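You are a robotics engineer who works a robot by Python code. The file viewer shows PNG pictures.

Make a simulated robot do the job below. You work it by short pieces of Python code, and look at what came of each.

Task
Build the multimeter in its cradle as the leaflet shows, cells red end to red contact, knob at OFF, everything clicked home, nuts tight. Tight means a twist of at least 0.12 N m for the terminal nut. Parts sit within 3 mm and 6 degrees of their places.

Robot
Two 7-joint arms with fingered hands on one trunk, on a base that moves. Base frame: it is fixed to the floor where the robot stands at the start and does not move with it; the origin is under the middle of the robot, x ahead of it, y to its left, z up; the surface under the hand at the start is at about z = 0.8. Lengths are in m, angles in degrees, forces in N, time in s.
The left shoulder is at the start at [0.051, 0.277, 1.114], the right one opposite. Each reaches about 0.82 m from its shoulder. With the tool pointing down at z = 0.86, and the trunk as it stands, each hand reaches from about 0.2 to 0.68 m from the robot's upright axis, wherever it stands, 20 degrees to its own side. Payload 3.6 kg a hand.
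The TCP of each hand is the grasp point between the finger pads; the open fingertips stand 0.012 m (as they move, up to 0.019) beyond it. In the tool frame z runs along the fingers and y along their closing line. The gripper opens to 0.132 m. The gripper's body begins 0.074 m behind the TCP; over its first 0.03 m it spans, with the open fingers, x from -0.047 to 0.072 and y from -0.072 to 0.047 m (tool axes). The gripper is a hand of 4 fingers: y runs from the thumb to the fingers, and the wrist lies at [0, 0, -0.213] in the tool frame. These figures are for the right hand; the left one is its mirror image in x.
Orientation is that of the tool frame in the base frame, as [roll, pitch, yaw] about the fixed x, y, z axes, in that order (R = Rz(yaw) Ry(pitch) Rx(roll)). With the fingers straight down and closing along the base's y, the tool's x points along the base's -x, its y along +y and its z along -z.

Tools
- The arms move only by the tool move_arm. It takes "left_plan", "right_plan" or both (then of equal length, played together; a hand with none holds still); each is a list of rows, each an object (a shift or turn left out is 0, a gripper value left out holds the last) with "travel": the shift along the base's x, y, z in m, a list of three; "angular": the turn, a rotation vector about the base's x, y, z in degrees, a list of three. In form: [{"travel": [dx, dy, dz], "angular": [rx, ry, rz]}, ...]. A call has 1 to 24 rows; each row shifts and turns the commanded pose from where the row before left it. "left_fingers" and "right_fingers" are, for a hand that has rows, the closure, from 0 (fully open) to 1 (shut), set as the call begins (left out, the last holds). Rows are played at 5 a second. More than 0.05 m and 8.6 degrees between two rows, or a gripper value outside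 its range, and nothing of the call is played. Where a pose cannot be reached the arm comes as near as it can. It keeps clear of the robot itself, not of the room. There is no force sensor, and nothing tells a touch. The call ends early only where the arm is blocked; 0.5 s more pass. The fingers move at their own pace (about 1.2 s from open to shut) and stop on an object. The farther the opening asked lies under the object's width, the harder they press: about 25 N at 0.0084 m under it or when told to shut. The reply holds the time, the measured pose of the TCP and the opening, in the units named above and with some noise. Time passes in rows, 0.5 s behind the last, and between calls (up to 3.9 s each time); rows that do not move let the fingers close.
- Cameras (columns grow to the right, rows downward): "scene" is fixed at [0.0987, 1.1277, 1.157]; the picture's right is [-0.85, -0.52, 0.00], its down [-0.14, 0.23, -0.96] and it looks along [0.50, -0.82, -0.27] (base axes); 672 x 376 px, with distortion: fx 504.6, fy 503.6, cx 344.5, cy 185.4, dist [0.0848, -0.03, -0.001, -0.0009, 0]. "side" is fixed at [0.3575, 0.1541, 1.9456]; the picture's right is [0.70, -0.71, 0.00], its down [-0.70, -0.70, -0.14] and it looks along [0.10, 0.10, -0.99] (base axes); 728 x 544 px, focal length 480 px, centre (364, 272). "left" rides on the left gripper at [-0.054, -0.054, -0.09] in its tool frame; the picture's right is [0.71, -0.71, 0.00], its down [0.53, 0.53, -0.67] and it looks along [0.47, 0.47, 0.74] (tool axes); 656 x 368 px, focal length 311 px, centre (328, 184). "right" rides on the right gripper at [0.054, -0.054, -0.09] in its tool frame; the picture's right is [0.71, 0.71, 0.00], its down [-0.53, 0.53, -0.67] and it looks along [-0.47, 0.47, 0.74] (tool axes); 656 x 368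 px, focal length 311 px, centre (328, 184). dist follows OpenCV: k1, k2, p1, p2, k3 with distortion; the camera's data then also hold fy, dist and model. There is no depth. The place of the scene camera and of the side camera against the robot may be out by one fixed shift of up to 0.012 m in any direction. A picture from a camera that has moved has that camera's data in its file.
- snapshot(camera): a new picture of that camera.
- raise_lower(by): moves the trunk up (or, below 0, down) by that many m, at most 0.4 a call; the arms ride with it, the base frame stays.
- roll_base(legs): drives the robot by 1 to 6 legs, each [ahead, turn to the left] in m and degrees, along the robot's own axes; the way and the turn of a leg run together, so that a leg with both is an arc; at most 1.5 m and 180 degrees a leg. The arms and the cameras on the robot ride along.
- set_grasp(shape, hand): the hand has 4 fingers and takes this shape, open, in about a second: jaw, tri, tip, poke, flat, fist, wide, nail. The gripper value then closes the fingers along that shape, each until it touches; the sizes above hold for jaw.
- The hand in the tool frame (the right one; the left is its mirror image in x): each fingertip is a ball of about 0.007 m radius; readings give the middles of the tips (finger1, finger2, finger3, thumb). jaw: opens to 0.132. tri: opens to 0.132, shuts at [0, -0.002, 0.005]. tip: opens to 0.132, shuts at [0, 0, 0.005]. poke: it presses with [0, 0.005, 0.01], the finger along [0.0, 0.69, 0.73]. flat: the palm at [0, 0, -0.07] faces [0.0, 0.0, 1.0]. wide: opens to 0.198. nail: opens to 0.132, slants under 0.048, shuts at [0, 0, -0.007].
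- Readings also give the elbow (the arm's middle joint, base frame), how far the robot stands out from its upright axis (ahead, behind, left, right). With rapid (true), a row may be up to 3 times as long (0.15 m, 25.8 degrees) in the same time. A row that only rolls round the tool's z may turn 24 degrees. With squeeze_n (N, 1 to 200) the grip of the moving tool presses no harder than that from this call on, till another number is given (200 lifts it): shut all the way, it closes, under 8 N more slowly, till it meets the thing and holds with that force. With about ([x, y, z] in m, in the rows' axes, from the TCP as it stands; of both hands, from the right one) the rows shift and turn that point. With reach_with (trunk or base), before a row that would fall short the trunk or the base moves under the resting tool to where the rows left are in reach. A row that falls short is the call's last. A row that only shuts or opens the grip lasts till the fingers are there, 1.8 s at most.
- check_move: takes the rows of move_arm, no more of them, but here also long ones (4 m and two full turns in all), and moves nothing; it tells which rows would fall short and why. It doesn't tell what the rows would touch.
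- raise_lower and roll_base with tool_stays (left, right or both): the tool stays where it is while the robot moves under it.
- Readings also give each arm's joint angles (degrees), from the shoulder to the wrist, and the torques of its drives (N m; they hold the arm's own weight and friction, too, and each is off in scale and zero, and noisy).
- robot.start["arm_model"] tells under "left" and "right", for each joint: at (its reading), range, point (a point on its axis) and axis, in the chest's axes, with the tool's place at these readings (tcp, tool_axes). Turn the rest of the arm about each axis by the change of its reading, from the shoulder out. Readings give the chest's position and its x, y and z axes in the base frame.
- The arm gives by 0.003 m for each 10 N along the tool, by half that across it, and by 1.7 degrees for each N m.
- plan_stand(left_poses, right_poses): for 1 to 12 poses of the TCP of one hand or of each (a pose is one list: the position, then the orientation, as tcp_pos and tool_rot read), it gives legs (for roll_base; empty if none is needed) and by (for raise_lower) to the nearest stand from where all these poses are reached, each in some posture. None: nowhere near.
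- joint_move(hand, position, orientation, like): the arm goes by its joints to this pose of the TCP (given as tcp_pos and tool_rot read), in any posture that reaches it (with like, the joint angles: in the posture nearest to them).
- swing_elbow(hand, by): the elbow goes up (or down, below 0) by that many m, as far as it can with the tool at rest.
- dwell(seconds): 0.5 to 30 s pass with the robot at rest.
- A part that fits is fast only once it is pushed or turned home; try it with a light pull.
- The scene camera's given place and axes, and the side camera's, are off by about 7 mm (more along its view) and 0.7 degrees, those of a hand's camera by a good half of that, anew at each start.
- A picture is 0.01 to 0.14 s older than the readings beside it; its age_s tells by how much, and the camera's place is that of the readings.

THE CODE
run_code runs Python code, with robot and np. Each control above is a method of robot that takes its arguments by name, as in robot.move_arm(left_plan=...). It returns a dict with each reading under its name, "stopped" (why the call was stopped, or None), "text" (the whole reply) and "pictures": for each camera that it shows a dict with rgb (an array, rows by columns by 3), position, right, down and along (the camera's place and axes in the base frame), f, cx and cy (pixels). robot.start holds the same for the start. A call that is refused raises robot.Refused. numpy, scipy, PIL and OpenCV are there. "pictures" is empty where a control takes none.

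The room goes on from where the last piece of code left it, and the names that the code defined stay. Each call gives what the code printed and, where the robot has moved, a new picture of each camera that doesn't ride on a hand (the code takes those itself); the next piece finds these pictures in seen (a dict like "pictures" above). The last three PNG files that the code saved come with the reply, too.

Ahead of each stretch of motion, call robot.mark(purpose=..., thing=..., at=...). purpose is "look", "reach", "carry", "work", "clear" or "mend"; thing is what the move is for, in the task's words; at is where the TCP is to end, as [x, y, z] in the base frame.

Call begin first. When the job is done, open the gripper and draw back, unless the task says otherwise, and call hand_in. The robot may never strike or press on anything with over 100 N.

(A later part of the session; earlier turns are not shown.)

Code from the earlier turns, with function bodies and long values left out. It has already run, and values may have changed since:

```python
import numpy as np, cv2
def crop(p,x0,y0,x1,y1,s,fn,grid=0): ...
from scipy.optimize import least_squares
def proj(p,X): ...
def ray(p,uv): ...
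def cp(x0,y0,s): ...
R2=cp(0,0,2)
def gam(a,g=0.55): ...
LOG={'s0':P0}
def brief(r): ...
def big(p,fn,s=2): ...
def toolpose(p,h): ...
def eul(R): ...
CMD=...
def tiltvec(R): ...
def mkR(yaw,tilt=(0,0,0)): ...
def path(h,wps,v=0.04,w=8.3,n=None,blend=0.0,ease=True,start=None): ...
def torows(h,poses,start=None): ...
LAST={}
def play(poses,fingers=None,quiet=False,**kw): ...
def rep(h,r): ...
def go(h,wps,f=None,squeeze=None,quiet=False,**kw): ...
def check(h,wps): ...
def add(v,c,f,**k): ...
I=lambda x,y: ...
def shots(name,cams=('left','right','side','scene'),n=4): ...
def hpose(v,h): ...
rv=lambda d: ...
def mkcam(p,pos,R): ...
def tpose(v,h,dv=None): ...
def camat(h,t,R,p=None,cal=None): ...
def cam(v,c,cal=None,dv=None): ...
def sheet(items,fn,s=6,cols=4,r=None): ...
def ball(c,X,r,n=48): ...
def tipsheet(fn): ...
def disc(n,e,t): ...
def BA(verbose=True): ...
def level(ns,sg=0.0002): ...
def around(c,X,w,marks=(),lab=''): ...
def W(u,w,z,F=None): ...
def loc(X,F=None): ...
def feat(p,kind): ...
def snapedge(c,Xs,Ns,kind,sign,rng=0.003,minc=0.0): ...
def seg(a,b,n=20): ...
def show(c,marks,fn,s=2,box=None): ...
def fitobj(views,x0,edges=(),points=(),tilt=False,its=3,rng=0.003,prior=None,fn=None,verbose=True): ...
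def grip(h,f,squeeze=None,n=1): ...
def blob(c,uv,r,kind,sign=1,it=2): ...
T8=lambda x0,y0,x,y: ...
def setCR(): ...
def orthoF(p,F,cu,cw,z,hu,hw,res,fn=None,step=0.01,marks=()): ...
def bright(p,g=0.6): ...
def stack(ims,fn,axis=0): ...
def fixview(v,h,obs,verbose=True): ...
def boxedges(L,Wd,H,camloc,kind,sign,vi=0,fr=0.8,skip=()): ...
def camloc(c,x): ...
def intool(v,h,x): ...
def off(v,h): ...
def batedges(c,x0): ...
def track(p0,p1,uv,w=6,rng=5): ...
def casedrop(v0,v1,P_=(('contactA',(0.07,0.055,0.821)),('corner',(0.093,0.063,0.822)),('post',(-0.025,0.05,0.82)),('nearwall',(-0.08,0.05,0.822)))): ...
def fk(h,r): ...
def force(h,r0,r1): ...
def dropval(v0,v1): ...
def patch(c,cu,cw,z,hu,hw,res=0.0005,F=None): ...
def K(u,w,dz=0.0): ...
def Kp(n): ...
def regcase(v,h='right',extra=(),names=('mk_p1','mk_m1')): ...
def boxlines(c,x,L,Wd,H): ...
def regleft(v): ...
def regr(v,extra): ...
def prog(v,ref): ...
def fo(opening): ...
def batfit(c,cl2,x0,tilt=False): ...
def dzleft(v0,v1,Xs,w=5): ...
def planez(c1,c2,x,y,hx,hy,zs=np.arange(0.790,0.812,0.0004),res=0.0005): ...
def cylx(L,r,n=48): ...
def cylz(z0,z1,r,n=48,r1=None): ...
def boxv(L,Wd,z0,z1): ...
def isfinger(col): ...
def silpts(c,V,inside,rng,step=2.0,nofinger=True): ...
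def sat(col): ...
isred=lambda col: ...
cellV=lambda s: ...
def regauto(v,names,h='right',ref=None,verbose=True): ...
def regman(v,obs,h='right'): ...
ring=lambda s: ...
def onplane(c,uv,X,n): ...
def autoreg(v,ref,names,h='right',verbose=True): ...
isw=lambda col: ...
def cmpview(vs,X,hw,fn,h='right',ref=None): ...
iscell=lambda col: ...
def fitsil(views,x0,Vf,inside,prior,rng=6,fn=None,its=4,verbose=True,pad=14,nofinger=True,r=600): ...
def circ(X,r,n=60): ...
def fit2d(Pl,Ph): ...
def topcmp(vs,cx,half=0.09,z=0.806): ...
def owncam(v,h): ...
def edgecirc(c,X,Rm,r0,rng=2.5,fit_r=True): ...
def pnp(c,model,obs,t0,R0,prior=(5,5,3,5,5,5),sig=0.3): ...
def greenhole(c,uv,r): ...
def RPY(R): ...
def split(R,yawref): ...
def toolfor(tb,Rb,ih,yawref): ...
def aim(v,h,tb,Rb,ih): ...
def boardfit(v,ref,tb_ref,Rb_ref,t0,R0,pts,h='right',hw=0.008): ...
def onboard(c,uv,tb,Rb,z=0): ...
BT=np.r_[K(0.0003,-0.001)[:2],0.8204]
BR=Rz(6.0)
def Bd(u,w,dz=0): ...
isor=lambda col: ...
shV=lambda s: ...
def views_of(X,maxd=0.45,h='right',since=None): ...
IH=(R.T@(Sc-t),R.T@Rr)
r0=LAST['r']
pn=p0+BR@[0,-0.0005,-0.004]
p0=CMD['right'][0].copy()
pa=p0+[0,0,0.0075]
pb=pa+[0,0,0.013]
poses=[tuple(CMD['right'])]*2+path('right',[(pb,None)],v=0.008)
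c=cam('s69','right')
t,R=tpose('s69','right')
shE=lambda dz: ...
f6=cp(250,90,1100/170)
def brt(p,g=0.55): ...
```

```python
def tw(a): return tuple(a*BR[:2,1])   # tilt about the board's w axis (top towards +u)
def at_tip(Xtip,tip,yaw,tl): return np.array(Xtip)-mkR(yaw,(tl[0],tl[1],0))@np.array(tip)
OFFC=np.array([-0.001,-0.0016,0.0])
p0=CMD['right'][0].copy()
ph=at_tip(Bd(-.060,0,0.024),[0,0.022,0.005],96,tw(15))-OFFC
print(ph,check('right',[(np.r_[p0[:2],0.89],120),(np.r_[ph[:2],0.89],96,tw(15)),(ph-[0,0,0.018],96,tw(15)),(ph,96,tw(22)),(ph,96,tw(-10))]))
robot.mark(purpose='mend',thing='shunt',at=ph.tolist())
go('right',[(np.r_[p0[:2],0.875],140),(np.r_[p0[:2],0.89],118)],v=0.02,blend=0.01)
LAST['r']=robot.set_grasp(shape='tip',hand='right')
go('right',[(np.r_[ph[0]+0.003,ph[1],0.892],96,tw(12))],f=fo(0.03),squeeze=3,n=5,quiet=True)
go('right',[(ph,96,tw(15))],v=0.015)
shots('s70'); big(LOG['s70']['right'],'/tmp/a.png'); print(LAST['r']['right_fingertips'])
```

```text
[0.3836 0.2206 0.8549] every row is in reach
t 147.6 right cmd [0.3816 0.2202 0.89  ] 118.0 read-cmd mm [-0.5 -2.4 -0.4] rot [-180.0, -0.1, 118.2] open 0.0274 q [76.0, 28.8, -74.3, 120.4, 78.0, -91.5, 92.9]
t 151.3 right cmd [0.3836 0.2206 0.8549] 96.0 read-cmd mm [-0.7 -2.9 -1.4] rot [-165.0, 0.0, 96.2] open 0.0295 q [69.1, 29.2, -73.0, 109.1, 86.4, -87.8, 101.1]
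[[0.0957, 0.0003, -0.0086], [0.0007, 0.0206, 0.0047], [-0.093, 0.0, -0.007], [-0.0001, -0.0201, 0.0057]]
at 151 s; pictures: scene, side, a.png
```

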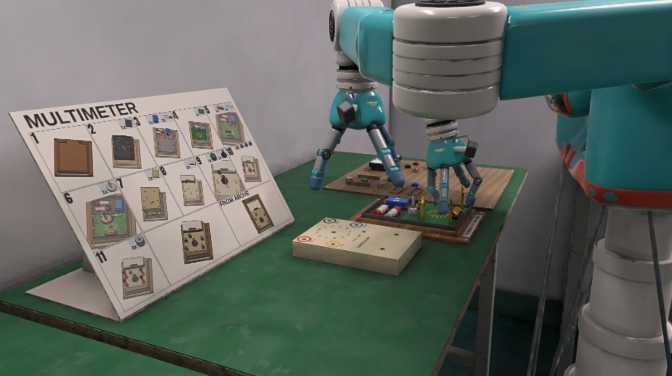

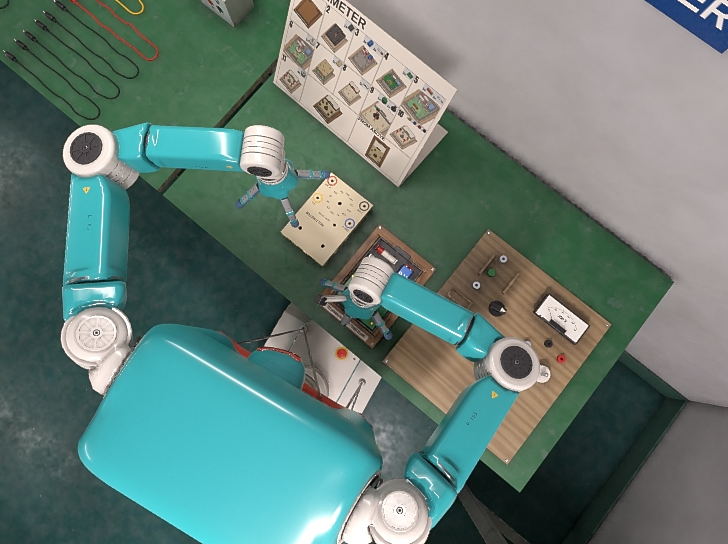

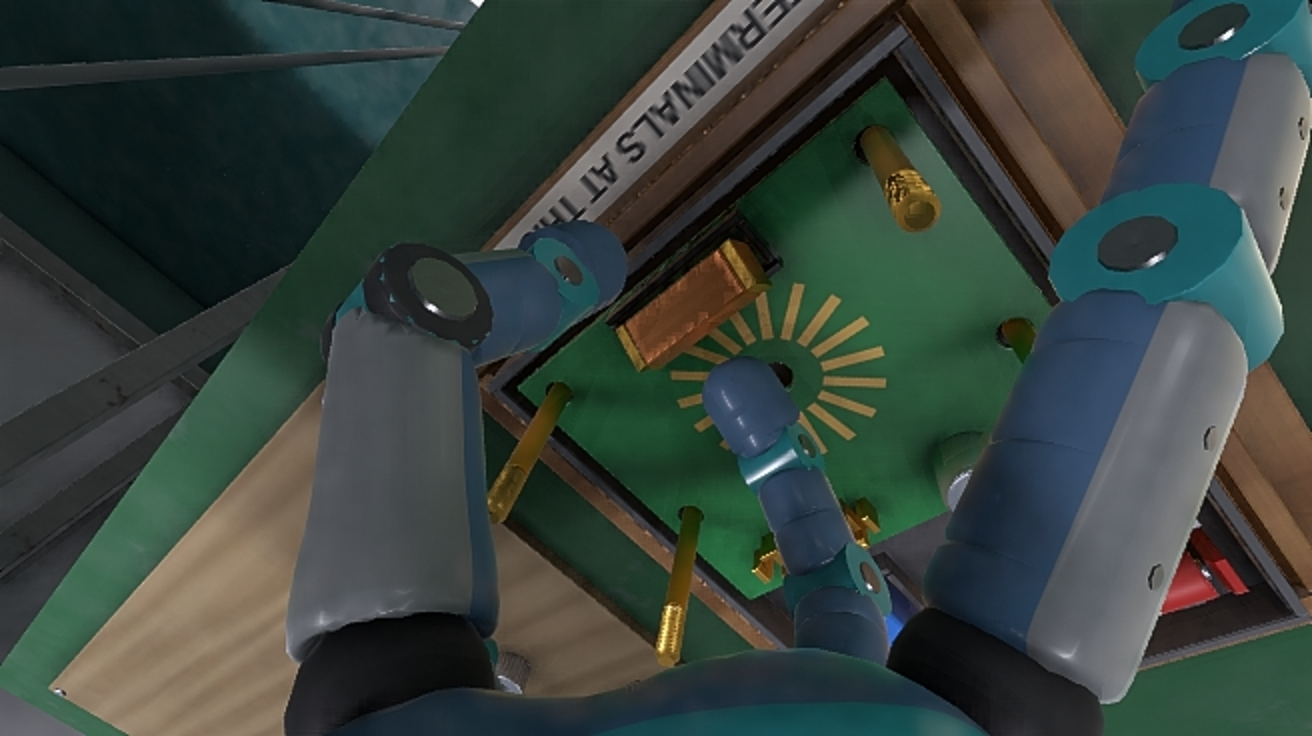

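```python
fixview('s70','right',[(Kp('post_nl'),R2(918,214)),(Kp('post_nr'),R2(495,516)),(Kp('post_fr'),R2(667,661)),(Bd(-.0884,.0583),R2(886,74)),(Bd(-.0884,-.0585),R2(517,387)),('tray_nr',R2(60,692)),(Bd(.0132,-.0585),R2(752,600))])
c=cam('s70','right'); print(off('s70','right'))
crop(brt(c),295,95,405,195,10,'/tmp/a.png',10)
```

```text
view s70 right [ 0.17 -0.54 -0.1  -0.02 -0.02 -0.03] res [ 0.6 -0.8 -2.2  0.2 -0.2 -0.3  0.   3.5  1.1  0.7  0.3  0.2 -1.1 -0.8]
[-0.0004 -0.0028 -0.0022]
at 151 s; pictures: a.png
```

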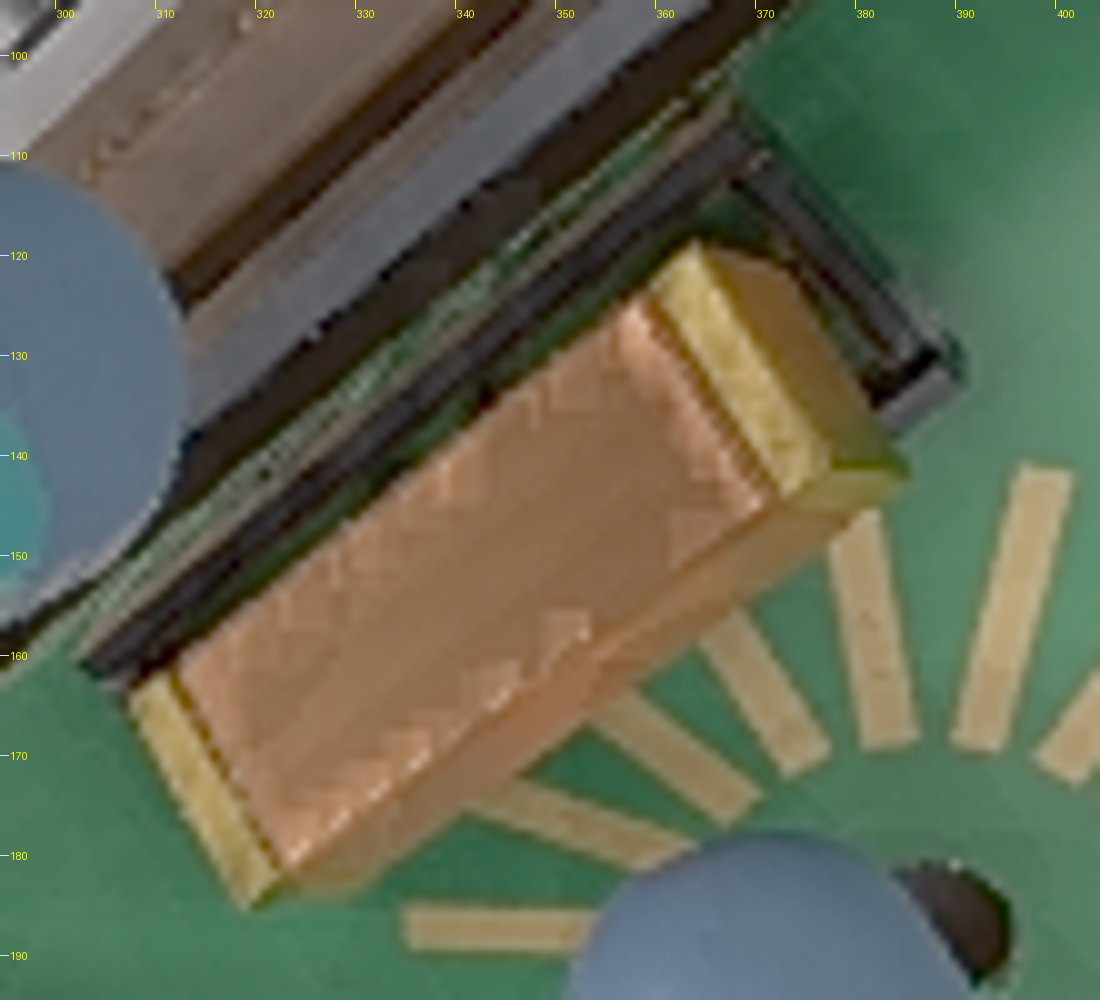

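```python
fixview('s70','right',[(Kp('post_nl'),R2(918,214)),(Kp('post_nr'),R2(493,516)),(Kp('post_fr'),R2(667,661)),(Bd(-.0884,-.0585),R2(517,387)),('tray_nr',R2(60,692)),(Bd(.0132,-.0585),R2(752,600))])
c=cam('s70','right'); print(off('s70','right'))
f10=cp(295,95,10); hw,hh=.005,.0117
SM={'Al':[-hw,.018,0],'Bl':[-hw,.018,hh],'Tl':[hw,.018,hh],'Ll':[hw,.018,0],'Ar':[-hw,-.018,0],'Br':[-hw,-.018,hh],'Tr':[hw,-.018,hh],'Lr':[hw,-.018,0]}
ob={'Al':(697,238),'Bl':(828,465),'Tl':(908,470),'Ll':(785,262),'Ar':(127,700),'Br':(247,910)}
ts,Rs=pnp(c,SM,{n:f10(*u) for n,u in ob.items()},Bd(-.082,0,.0037),BR@rv([0,50,0]),prior=(5,5,1,3,20,5))
print(RPY(BR.T@Rs))
for n in SM: print(n,np.round(BR.T@(ts+Rs@SM[n]-BT)*1e3,1))
for lab,u,z in(('near-left top',(728,105),.0043),('far-left top',(963,375),.0043),('near-right top',(78,660),.0043)): print(lab,np.round(onboard(c,f10(*u),BT,BR,z)*1e3,1))
c69=cam('s69','right')
E=lambda ts,Rs:np.vstack([np.linspace(ts+Rs@SM[a+'l'],ts+Rs@SM[a+'r'],40) for a in 'ABT'])
sheet([(brt(c69),(270,105,400,205),[proj(c69,E(ts,Rs))],'s69'),(brt(c),(280,100,410,200),[proj(c,E(ts,Rs))],'s70')],'/tmp/a.png',r=800)
t,R=tpose('s70','right'); print('tips',[np.round(BR.T@(t+R@np.array(k)-BT)*1e3,1) for k in LAST['r']['right_fingertips']])
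```

```text
view s70 right [-0.08 -0.38  0.18  0.01  0.02  0.  ] res [ 0.4 -0.1 -0.9  0.3 -0.2 -0.3  1.3  0.9  0.2  0.2 -1.1 -0.7]
[-0.0007 -0.0026 -0.002 ]
pnp d [-1.17 -1.04 -0.19 -0.14  8.36  0.44] sd [0.18 0.23 0.55 0.65 0.78 0.35] res [-0.6  0.3  0.4 -0.2  0.8  0.1 -0.2 -0.   0.2  0.2 -0.3 -0.4]
[ 1.46 58.32  1.62]
Al [-86.  17.   8.]
Bl [-76.1  17.   14.2]
Tl [-70.8  17.1   5.6]
Ll [-80.8  17.2  -0.5]
Ar [-85.8 -19.    7.5]
Br [-75.8 -19.   13.7]
Tr [-70.6 -18.9   5.2]
Lr [-80.5 -18.8  -1. ]
near-left top [-88.8  21.1   4.3]
far-left top [-72.7  21.2   4.3]
near-right top [-88.3 -21.2   4.3]
tips [array([-77.5,  94.7,  40.9]), array([-61. ,  -0.3,  22.7]), array([-77.7, -94. ,  39.2]), array([-100.6,   -1.2,   32.2])]
at 151 s; pictures: a.png
```

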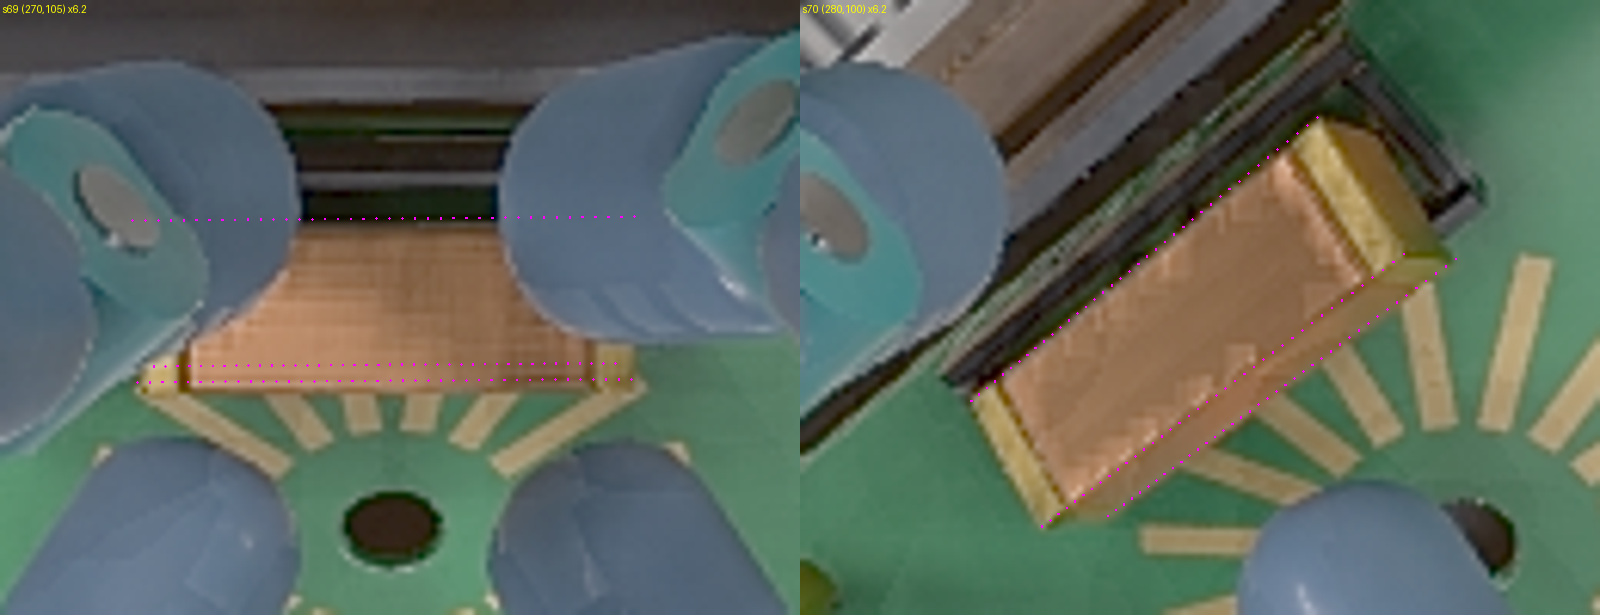

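```python
tipF=np.array([0,0.0213,0.005]); tl=tw(15)
cur=t+R@tipF; p0=CMD['right'][0].copy(); print(np.round(BR.T@(cur-BT)*1e3,1))
def cmdfor(u,w,z): return p0+Bd(u*1e-3,w*1e-3,z*1e-3)-cur
robot.mark(purpose='mend',thing='shunt',at=cmdfor(-67,-.8,11.3).tolist())
r0=LAST['r']
go('right',[(cmdfor(-61.3,-.8,7.9),96,tl)],v=0.008); print(force('right',r0,LAST['r']))
shots('s71',cams=('right',))
fx=[Kp('post_nl'),Kp('post_nr'),Kp('post_fr')]
big(LOG['s71']['right'],'/tmp/a.png')
```

```text
[-60.4  -1.   22.2]
t 152.0 right cmd [0.3827 0.2207 0.8406] 96.0 read-cmd mm [-0.2 -2.8 -0.8] rot [-165.1, 0.0, 96.2] open 0.0295 q [68.0, 28.7, -74.0, 108.5, 84.9, -86.9, 100.6]
(np.float64(1.4), array([ 1.1, -0.8,  1.7]), array([-0.53, -0.65, -0.43,  0.13,  0.  ,  0.1 ,  0.04]), array([ 0.26, -0.02,  0.29,  0.1 ,  0.05,  0.01, -0.  ]))
at 152 s; pictures: scene, side, a.png
```

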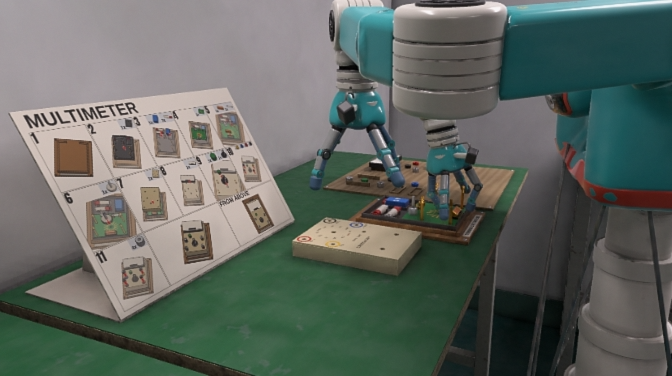

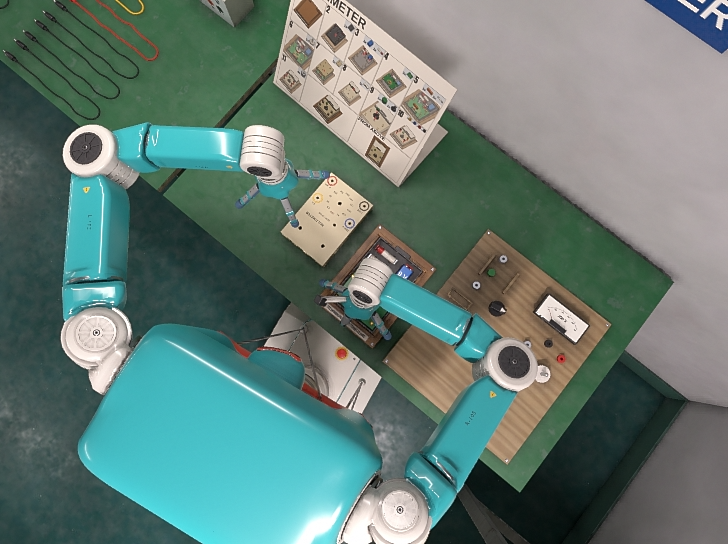

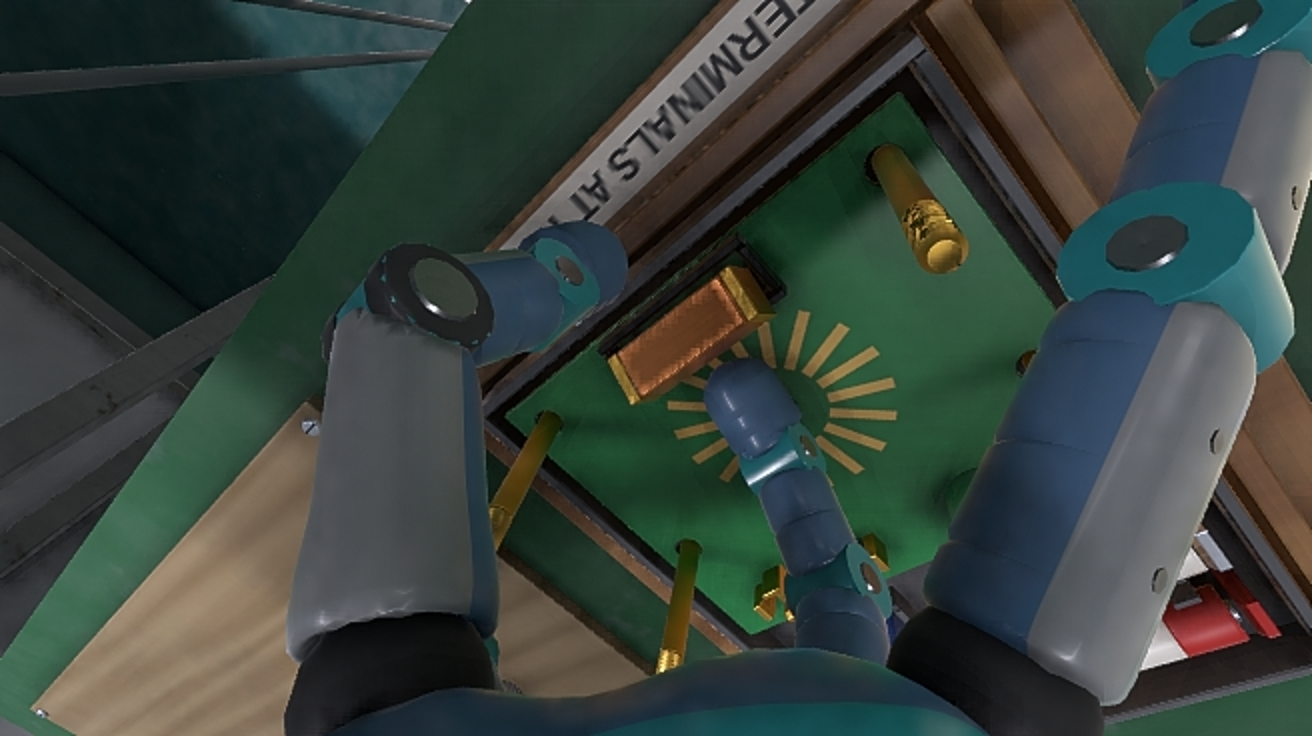

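```python
BP=[Bd(-.048+.021*np.cos(a),.021*np.sin(a)) for a in np.radians([40,70,100,130,-70,-100])]+[Bd(-.085,.055),Bd(.010,-.055)]
autoreg('s71','s70',BP+['tray_nr'])
c=cam('s71','right'); t,R=tpose('s71','right'); cur=t+R@tipF; p0=CMD['right'][0].copy(); print(off('s71','right'),np.round(BR.T@(cur-BT)*1e3,1))
go('right',[(cmdfor(-63.6,-.8,8.6),96,tl),(cmdfor(-65.3,-.8,10.3),96,tl),(cmdfor(-67.6,-.8,12.0),96,tl)],v=0.002,blend=0.001)
shots('s72',cams=('right',)); autoreg('s72','s70',BP+['tray_nr'])
c=cam('s72','right'); t,R=tpose('s72','right'); print(off('s72','right'),np.round(BR.T@(t+R@tipF-BT)*1e3,1))
crop(brt(c),290,105,410,225,9,'/tmp/a.png',10)
```

```text
view s71 right [-0.23 -0.43  0.16 -0.05  0.02 -0.03] res [ 0.   0.1  0.   0.1  0.   0.1  0.   0.   0.  -0.  -0.2 -0.4 -0.1  0.2]
['x', 'x', 'x', 'x', 'x', 'x', 'tray_nr']
[-0.0014 -0.0028  0.    ] [-62.   -0.9   9.9]
t 153.5 right cmd [0.3771 0.2202 0.8427] 96.0 read-cmd mm [-1.  -1.4 -1.2] rot [-165.1, -0.1, 96.2] open 0.0295 q [68.0, 28.5, -74.1, 109.3, 84.8, -87.0, 101.7]
view s72 right [ 0.46  0.24 -0.11 -0.    0.02 -0.01] res [ 0.   0.1  0.2  0.   0.1 -0.1 -0.1  0.2 -0.3 -0.4  0.   0.1]
['x', 'x', 'x', 'x', 'x', 'tray_nr']
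[-0.0009 -0.0019 -0.0012] [-67.1   0.   10.8]
at 153 s; pictures: scene, side, a.png
```

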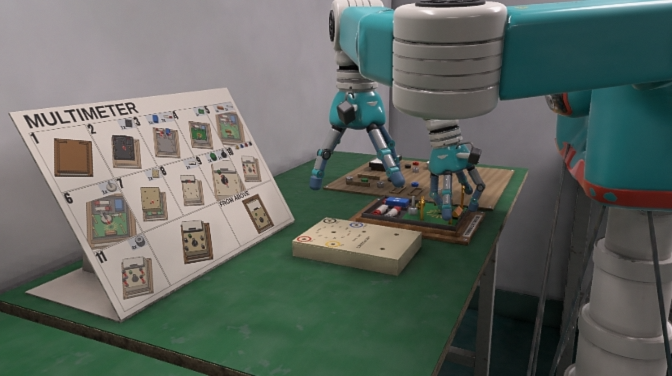

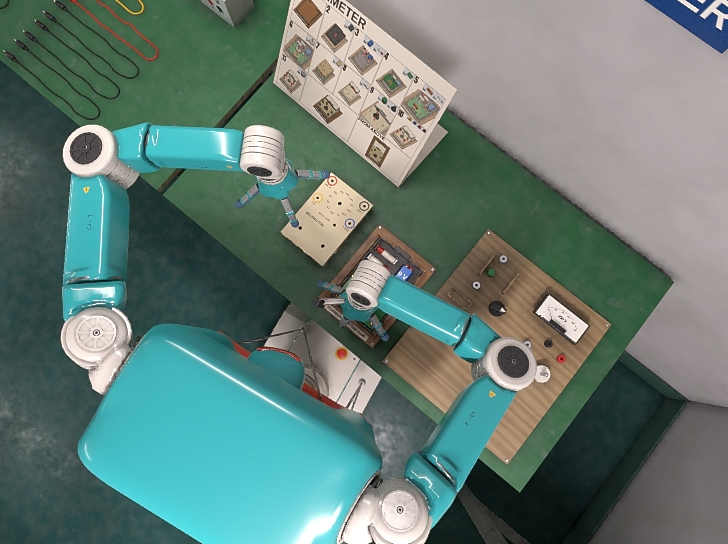

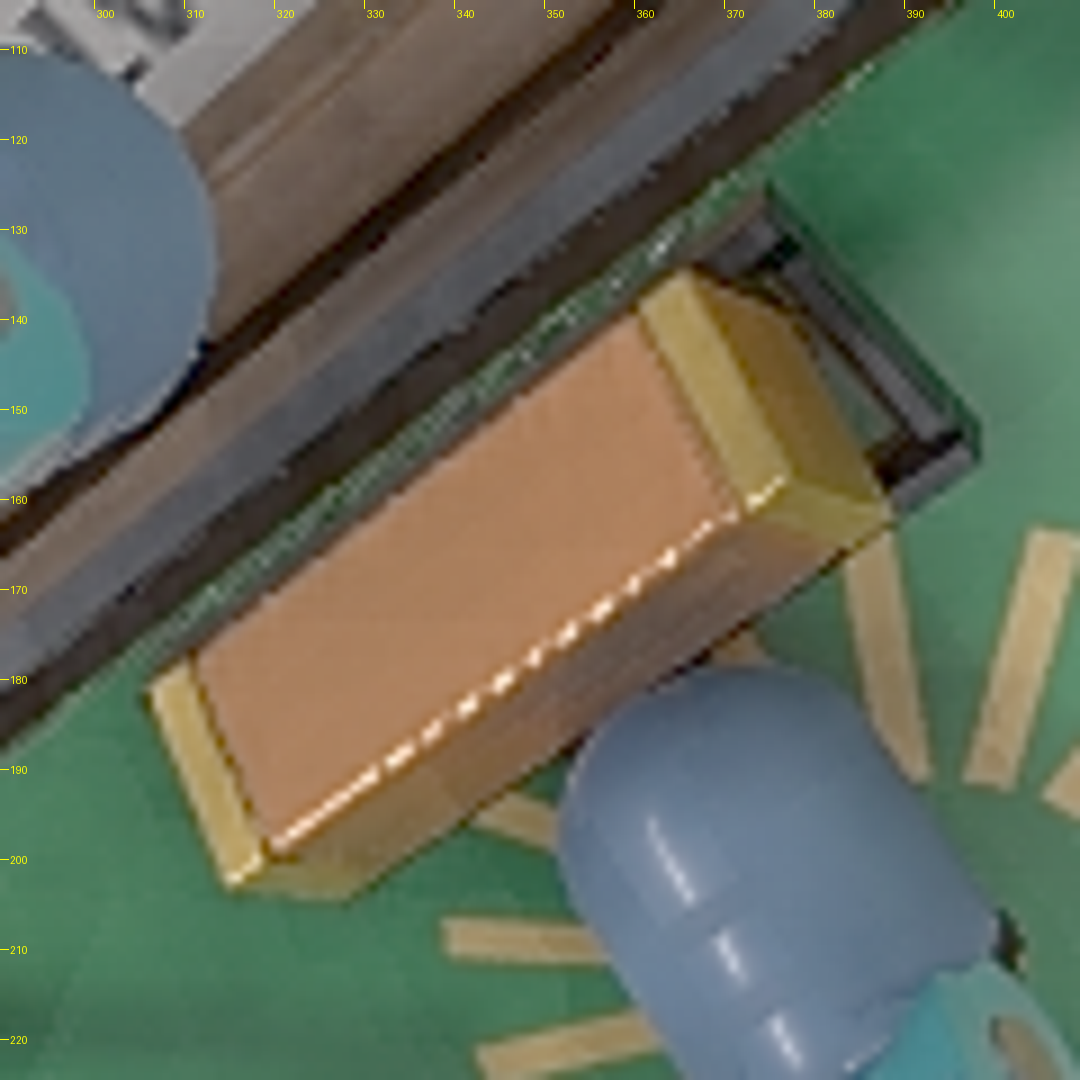

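```python
def shfit(c,f,ob,ph0):
    ts,Rs=pnp(c,SM,{n:f(*u) for n,u in ob.items()},Bd(-.082,0,.003),BR@rv([0,ph0,0]),prior=(5,5,2,3,20,5))
    print(RPY(BR.T@Rs))
    print({n:np.round(BR.T@(ts+Rs@SM[n]-BT)*1e3,1).tolist() for n in SM}); return ts,Rs
ts,Rs=shfit(c,cp(290,105,9),{'Al':(685,265),'Bl':(787,475),'Tl':(893,518),'Ll':(790,312),'Ar':(145,692),'Br':(227,887),'Tr':(345,902)},40)
```

```text
pnp d [-3.69 -1.07  0.5  -0.21  4.88  0.59] sd [0.22 0.23 0.51 0.52 0.61 0.27] res [-0.5  0.1  0.3 -0.   0.3 -0.3 -0.1  0.5  0.1 -0.2 -0.4  0.1  0.2 -0.1]
[ 0.46 44.87  0.91]
{'Al': [-89.5, 17.3, 7.1], 'Bl': [-81.3, 17.3, 15.4], 'Tl': [-74.2, 17.4, 8.4], 'Ll': [-82.4, 17.4, 0.1], 'Ar': [-89.1, -18.7, 6.9], 'Br': [-80.9, -18.7, 15.2], 'Tr': [-73.8, -18.6, 8.2], 'Lr': [-82.1, -18.6, -0.1]}
at 153 s; pictures: none, as the robot has not moved
```

```python
robot.mark(purpose='mend',thing='shunt',at=(CMD['right'][0]+CMD['right'][1][:,1]*0.009).tolist())
for k,op in enumerate((0.0255,0.021)):
    p,Rc,yc=CMD['right']
    play({'right':[(p+Rc[:,1]*0.0023,Rc,yc)]},{'right':fo(op)},squeeze_n=2.5)
    shots('s73_%d'%k,cams=('right',))
sheet([(brt(LOG[v]['right']),(270,105,410,225),[],v) for v in('s72','s73_0','s73_1')],'/tmp/a.png',r=620)
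```

```text
t 154.1 right cmd [0.3793 0.2204 0.8421] 96.0 read-cmd mm [ 0.3 -3.1 -1.2] rot [-165.1, 0.0, 96.2] open 0.0266 q [68.0, 28.6, -74.0, 109.0, 84.8, -86.9, 101.2]
t 154.9 right cmd [0.3815 0.2207 0.8415] 96.0 read-cmd mm [-0.  -2.4 -2.2] rot [-165.1, 0.0, 96.2] open 0.0225 q [68.0, 28.5, -74.0, 108.3, 84.9, -86.9, 100.7]
at 155 s; pictures: scene, side, a.png
```

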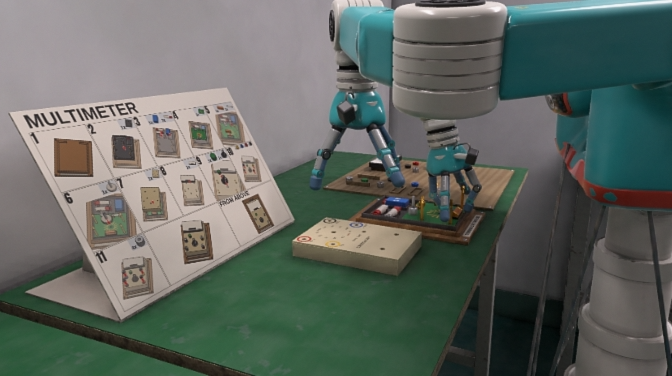

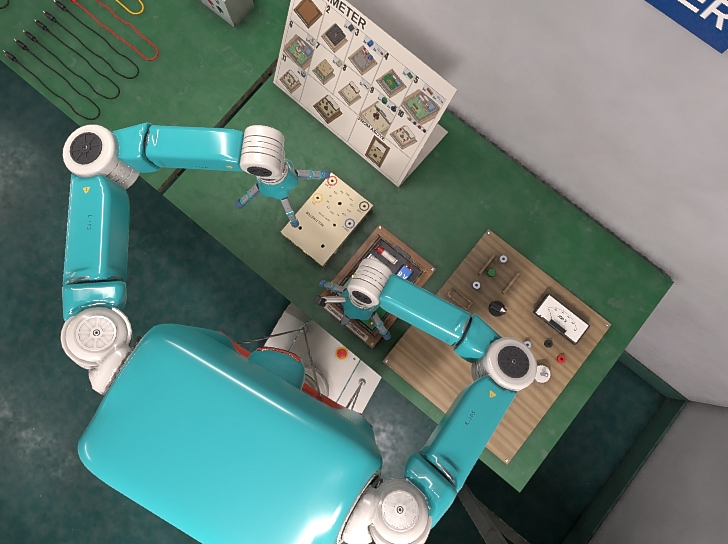

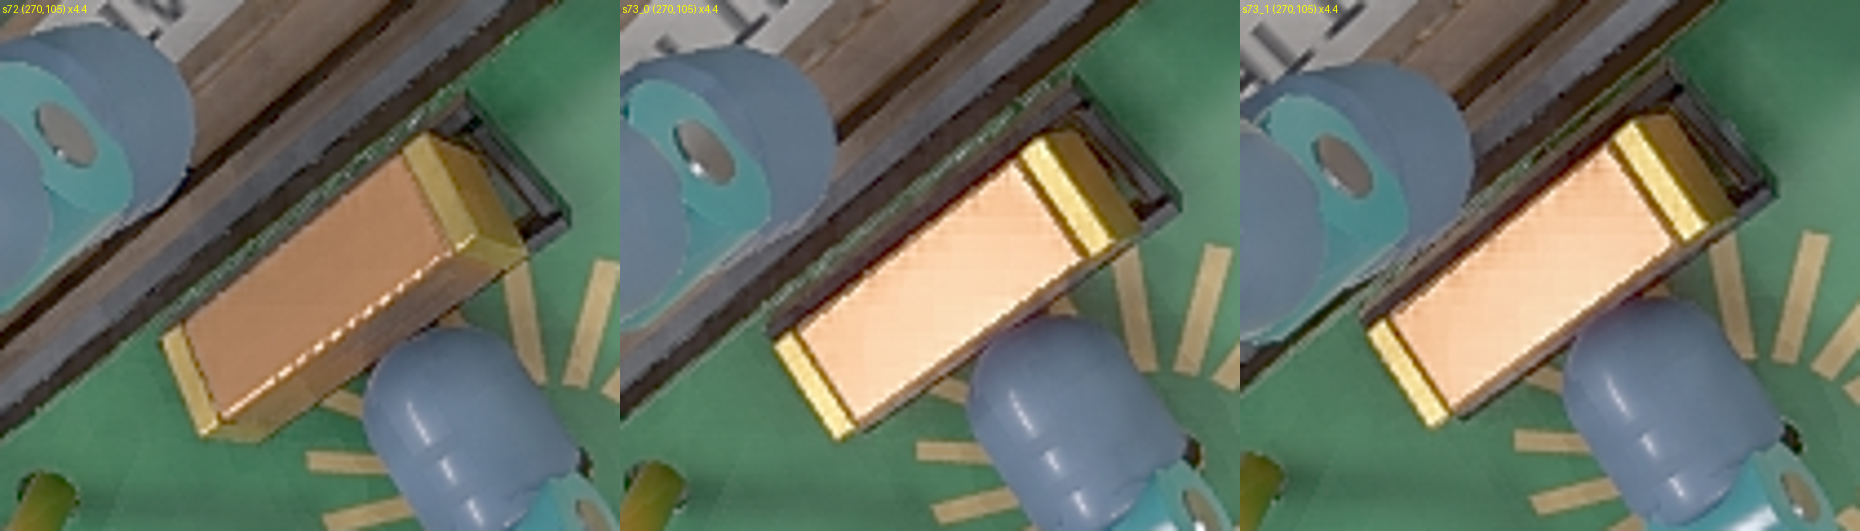

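```python
autoreg('s73_1','s70',BP+['tray_nr'])
c=cam('s73_1','right'); t,R=tpose('s73_1','right'); print(off('s73_1','right'),[np.round(BR.T@(t+R@np.array(k)-BT)*1e3,1) for k in LAST['r']['right_fingertips']],LAST['r']['right_fingertips'])
crop(brt(c,0.8),290,105,410,225,9,'/tmp/a.png',10)
```

```text
view s73_1 right [-0.16  0.03 -0.27  0.01  0.02 -0.04] res [ 0.   0.1  0.3  0.   0.   0.1  0.   0.1 -0.1 -0.1 -0.3 -0.5 -0.1 -0. ]
['x', 'x', 'x', 'x', 'x', 'x', 'tray_nr']
[-0.0005 -0.0017 -0.0014] [array([-80.4,  93.9,  26.4]), array([-68. ,  -0.5,  11.4]), array([-79.7, -91.5,  25.9]), array([-99.4,   0.7,  19.2])] [[0.0937, -0.0004, -0.0067], [-0.0007, 0.0151, 0.0046], [-0.0917, -0.0002, -0.0064], [0.0006, -0.0172, 0.0051]]
at 155 s; pictures: a.png
```

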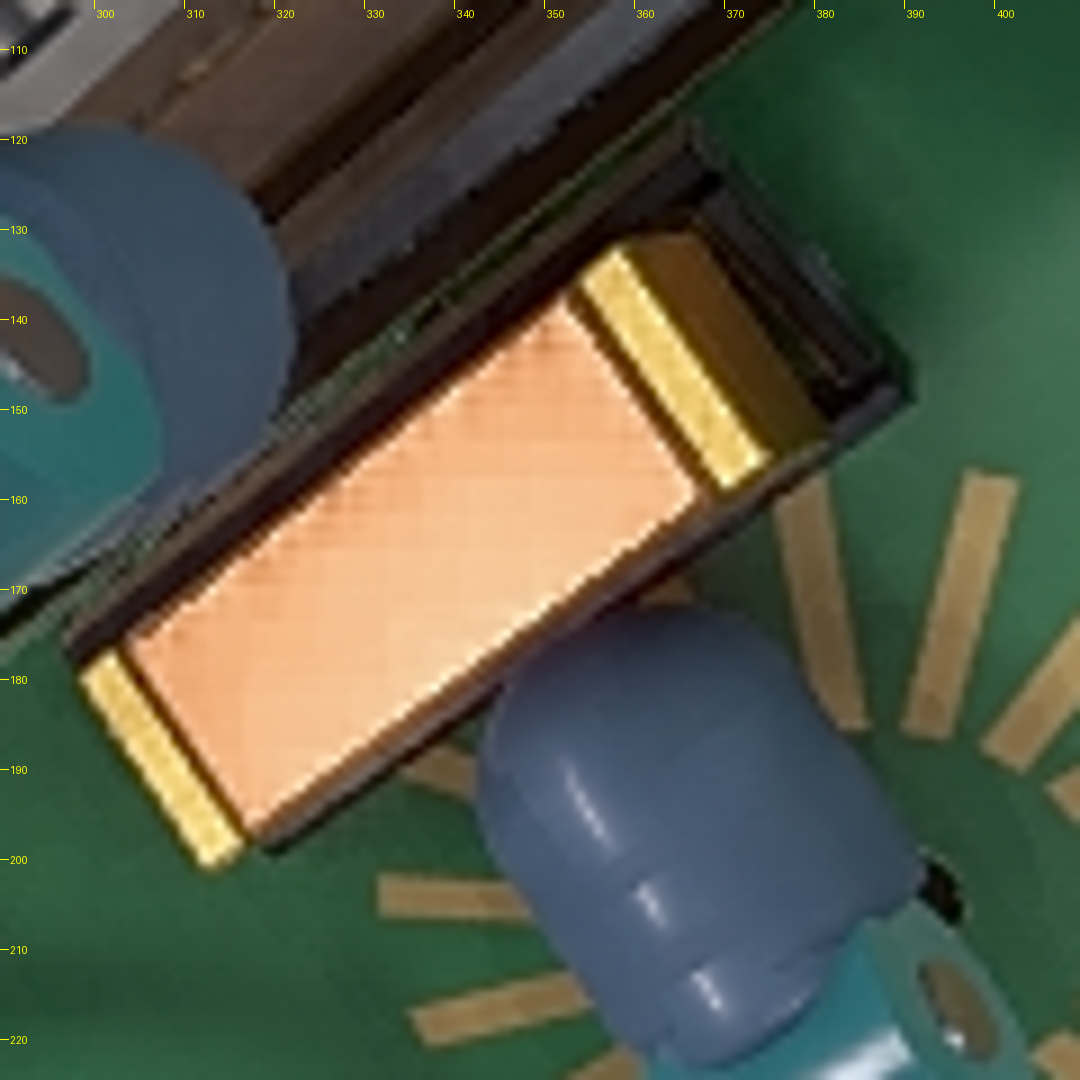

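```python
f9=cp(290,105,9)
ts,Rs=shfit(c,f9,{'Al':(620,240),'Bl':(770,462),'Tl':(828,442),'Ll':(690,230),'Ar':(80,678),'Br':(205,872)},62)
def tipsphere(v,h,pts,axis=0):
    """sphere with centre in the tool plane (axis)=0 through outline pixels"""
    oc=owncam(v,h); D=np.array([ray(oc,p) for p in pts]); o=oc['position']
    def f(y):
        C=np.array([0,y[0],y[1]]) if axis==0 else np.array([y[0],0,y[1]])
        return np.linalg.norm(np.cross(C*1e-3-o,D),axis=1)*1e3-y[2]
    s=least_squares(f,[0,5,8]); return s.x,np.round(s.fun,2)
print(tipsphere('s73_1','right',[f9(*p) for p in [(500,885),(475,790),(490,710),(540,645),(620,607),(700,603),(770,640),(820,700)]]))
print(tipsphere('s73_1','right',[f9(*p) for p in [(100,122),(190,160),(260,230),(298,330),(285,410),(245,455)]]))
```

```text
pnp d [-3.43 -1.74  0.28 -0.88  4.48  0.07] sd [0.22 0.25 0.56 0.62 0.84 0.29] res [-0.1  0.5 -0.1 -0.2  0.4 -0.7  0.1  0.5 -0.3 -0.   0.  -0.1]
[-1.01 66.54 -0.84]
{'Al': [-87.6, 16.7, 7.7], 'Bl': [-76.9, 16.7, 12.4], 'Tl': [-72.9, 16.6, 3.2], 'Ll': [-83.6, 16.6, -1.4], 'Ar': [-87.6, -19.3, 8.0], 'Br': [-76.8, -19.3, 12.7], 'Tr': [-72.8, -19.3, 3.5], 'Lr': [-83.6, -19.4, -1.2]}
(array([ -65.5625, -118.7398,   60.9939]), array([-0.07, -0.01,  0.05,  0.07,  0.04, -0.01, -0.04, -0.03]))
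(array([ -85.9119, -109.0372,   63.1079]), array([-0.  ,  0.01, -0.  , -0.  ,  0.01, -0.  ]))
at 155 s; pictures: none, as the robot has not moved
```

```python
def tipsphere(v,h,pts,axis=0):
    oc=owncam(v,h); D=np.array([ray(oc,p) for p in pts]); D/=np.linalg.norm(D,axis=1)[:,None]; o=oc['position']
    a=np.linalg.lstsq(D,np.ones(len(D)),rcond=None)[0]; ca=1/np.linalg.norm(a); a=a*ca
    s=-o[axis]/a[axis]; return np.round((o+s*a)*1e3,1),round(s*np.sqrt(1-ca*ca)*1e3,2)
print(tipsphere('s73_1','right',[f9(*p) for p in [(500,885),(475,790),(490,710),(540,645),(620,607),(700,603),(770,640),(820,700)]]))
print(tipsphere('s73_1','right',[f9(*p) for p in [(100,122),(190,160),(260,230),(298,330),(285,410),(245,455)]]))
print(owncam('s73_1','right')['position'])
```

```text
(array([ 0. , 18.2,  6.2]), np.float64(8.98))
(array([  0. , -18.9,   6.7]), np.float64(8.62))
[ 0.0551 -0.0596 -0.0931]
at 155 s; pictures: none, as the robot has not moved
```

```python
def aimpt(v,h,Xtool,Xw,tl,yaw=None):
    t,R=tpose(v,h); pc,Rc,yc=LOG[v]['cmd'][h]; y=yc if yaw is None else yaw
    Rn=mkR(y,(tl[0],tl[1],0)); Rt=Rn@Rc.T@R
    return (pc+(np.array(Xw)-Rt@np.array(Xtool))-t,y,tl)
TH=np.array([0,-0.01435,0.0067]); Bm=lambda u,w,z:Bd(u*1e-3,w*1e-3,z*1e-3)
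a=aimpt('s73_1','right',TH,Bm(-89,-0.5,19.6),tw(12))
robot.mark(purpose='mend',thing='shunt',at=a[0].tolist())
go('right',[a],f=fo(0.0128),n=2)
shots('s74',cams=('right',)); autoreg('s74','s70',BP+['tray_nr'])
c=cam('s74','right'); t,R=tpose('s74','right'); print(off('s74','right'),np.round(BR.T@(t+R@TH-BT)*1e3,1))
crop(brt(c,0.8),280,105,400,225,9,'/tmp/a.png',10)
```

```text
t 155.8 right cmd [0.3894 0.2209 0.845 ] 96.0 read-cmd mm [-0.5 -1.8 -1.3] rot [-167.8, 0.2, 96.2] open 0.0164 q [69.1, 28.7, -74.3, 109.1, 83.3, -87.4, 101.7]
view s74 right [-0.75 -0.45 -0.05 -0.02  0.02 -0.06] res [-0.   0.   0.2 -0.  -0.   0.1 -0.   0.1 -0.2  0.1 -0.  -0.4 -0.2 -0.1]
['x', 'x', 'x', 'x', 'x', 'x', 'tray_nr']
[-0.0011 -0.002  -0.0013] [-89.7  -0.8  19.8]
at 156 s; pictures: scene, side, a.png
```

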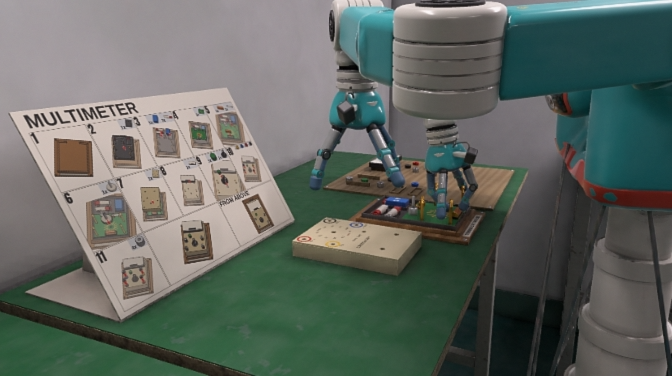

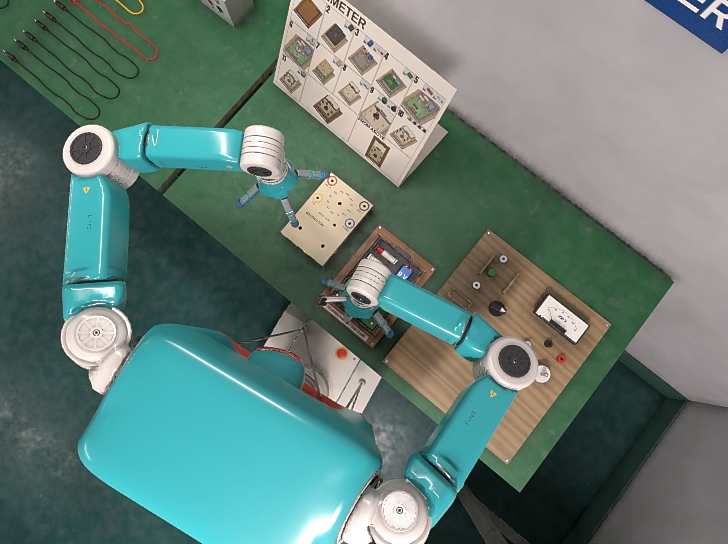

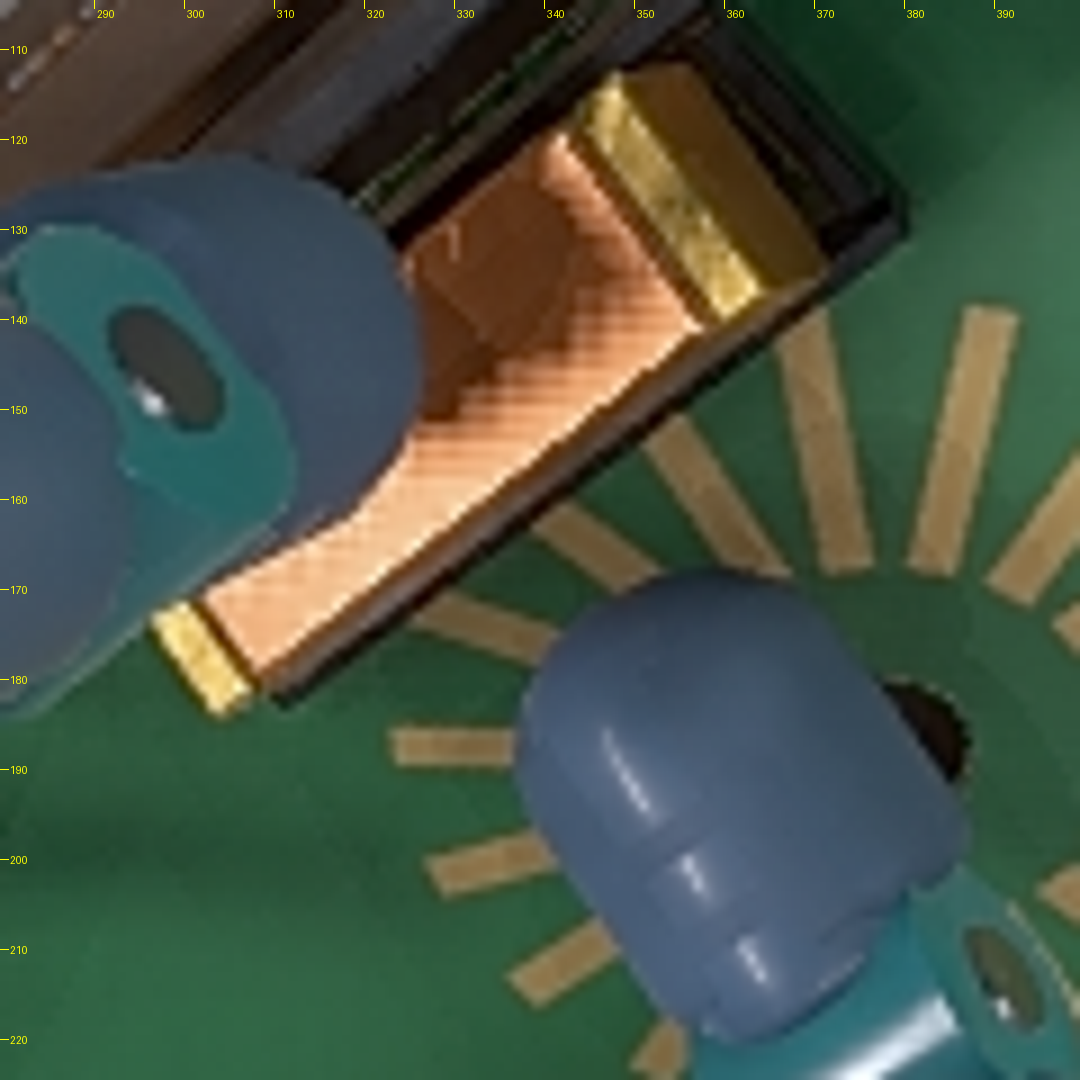

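```python
shots('s74b',cams=('right',)); autoreg('s74b','s70',BP+['tray_nr'])
c=cam('s74b','right'); t,R=tpose('s74b','right')
crop(brt(c,0.8),280,105,400,225,9,'/tmp/a.png',10)
f9=cp(280,105,9)
print(tipsphere('s74','right',[f9(*p) for p in [(540,835),(515,750),(530,680),(580,615),(660,573),(740,570),(805,600),(845,650)]]))
print(tipsphere('s74','right',[f9(*p) for p in [(230,153),(320,180),(390,245),(424,345),(412,440),(370,500)]]))
```

```text
view s74b right [-0.75 -0.45 -0.05 -0.02  0.02 -0.06] res [-0.   0.   0.2 -0.  -0.   0.1 -0.   0.1 -0.2  0.1 -0.  -0.4 -0.2 -0.1]
['x', 'x', 'x', 'x', 'x', 'x', 'tray_nr']
(array([-0. , 14.4,  6.1]), np.float64(8.65))
(array([  0. , -16.6,   6.9]), np.float64(8.8))
at 156 s; pictures: a.png
```

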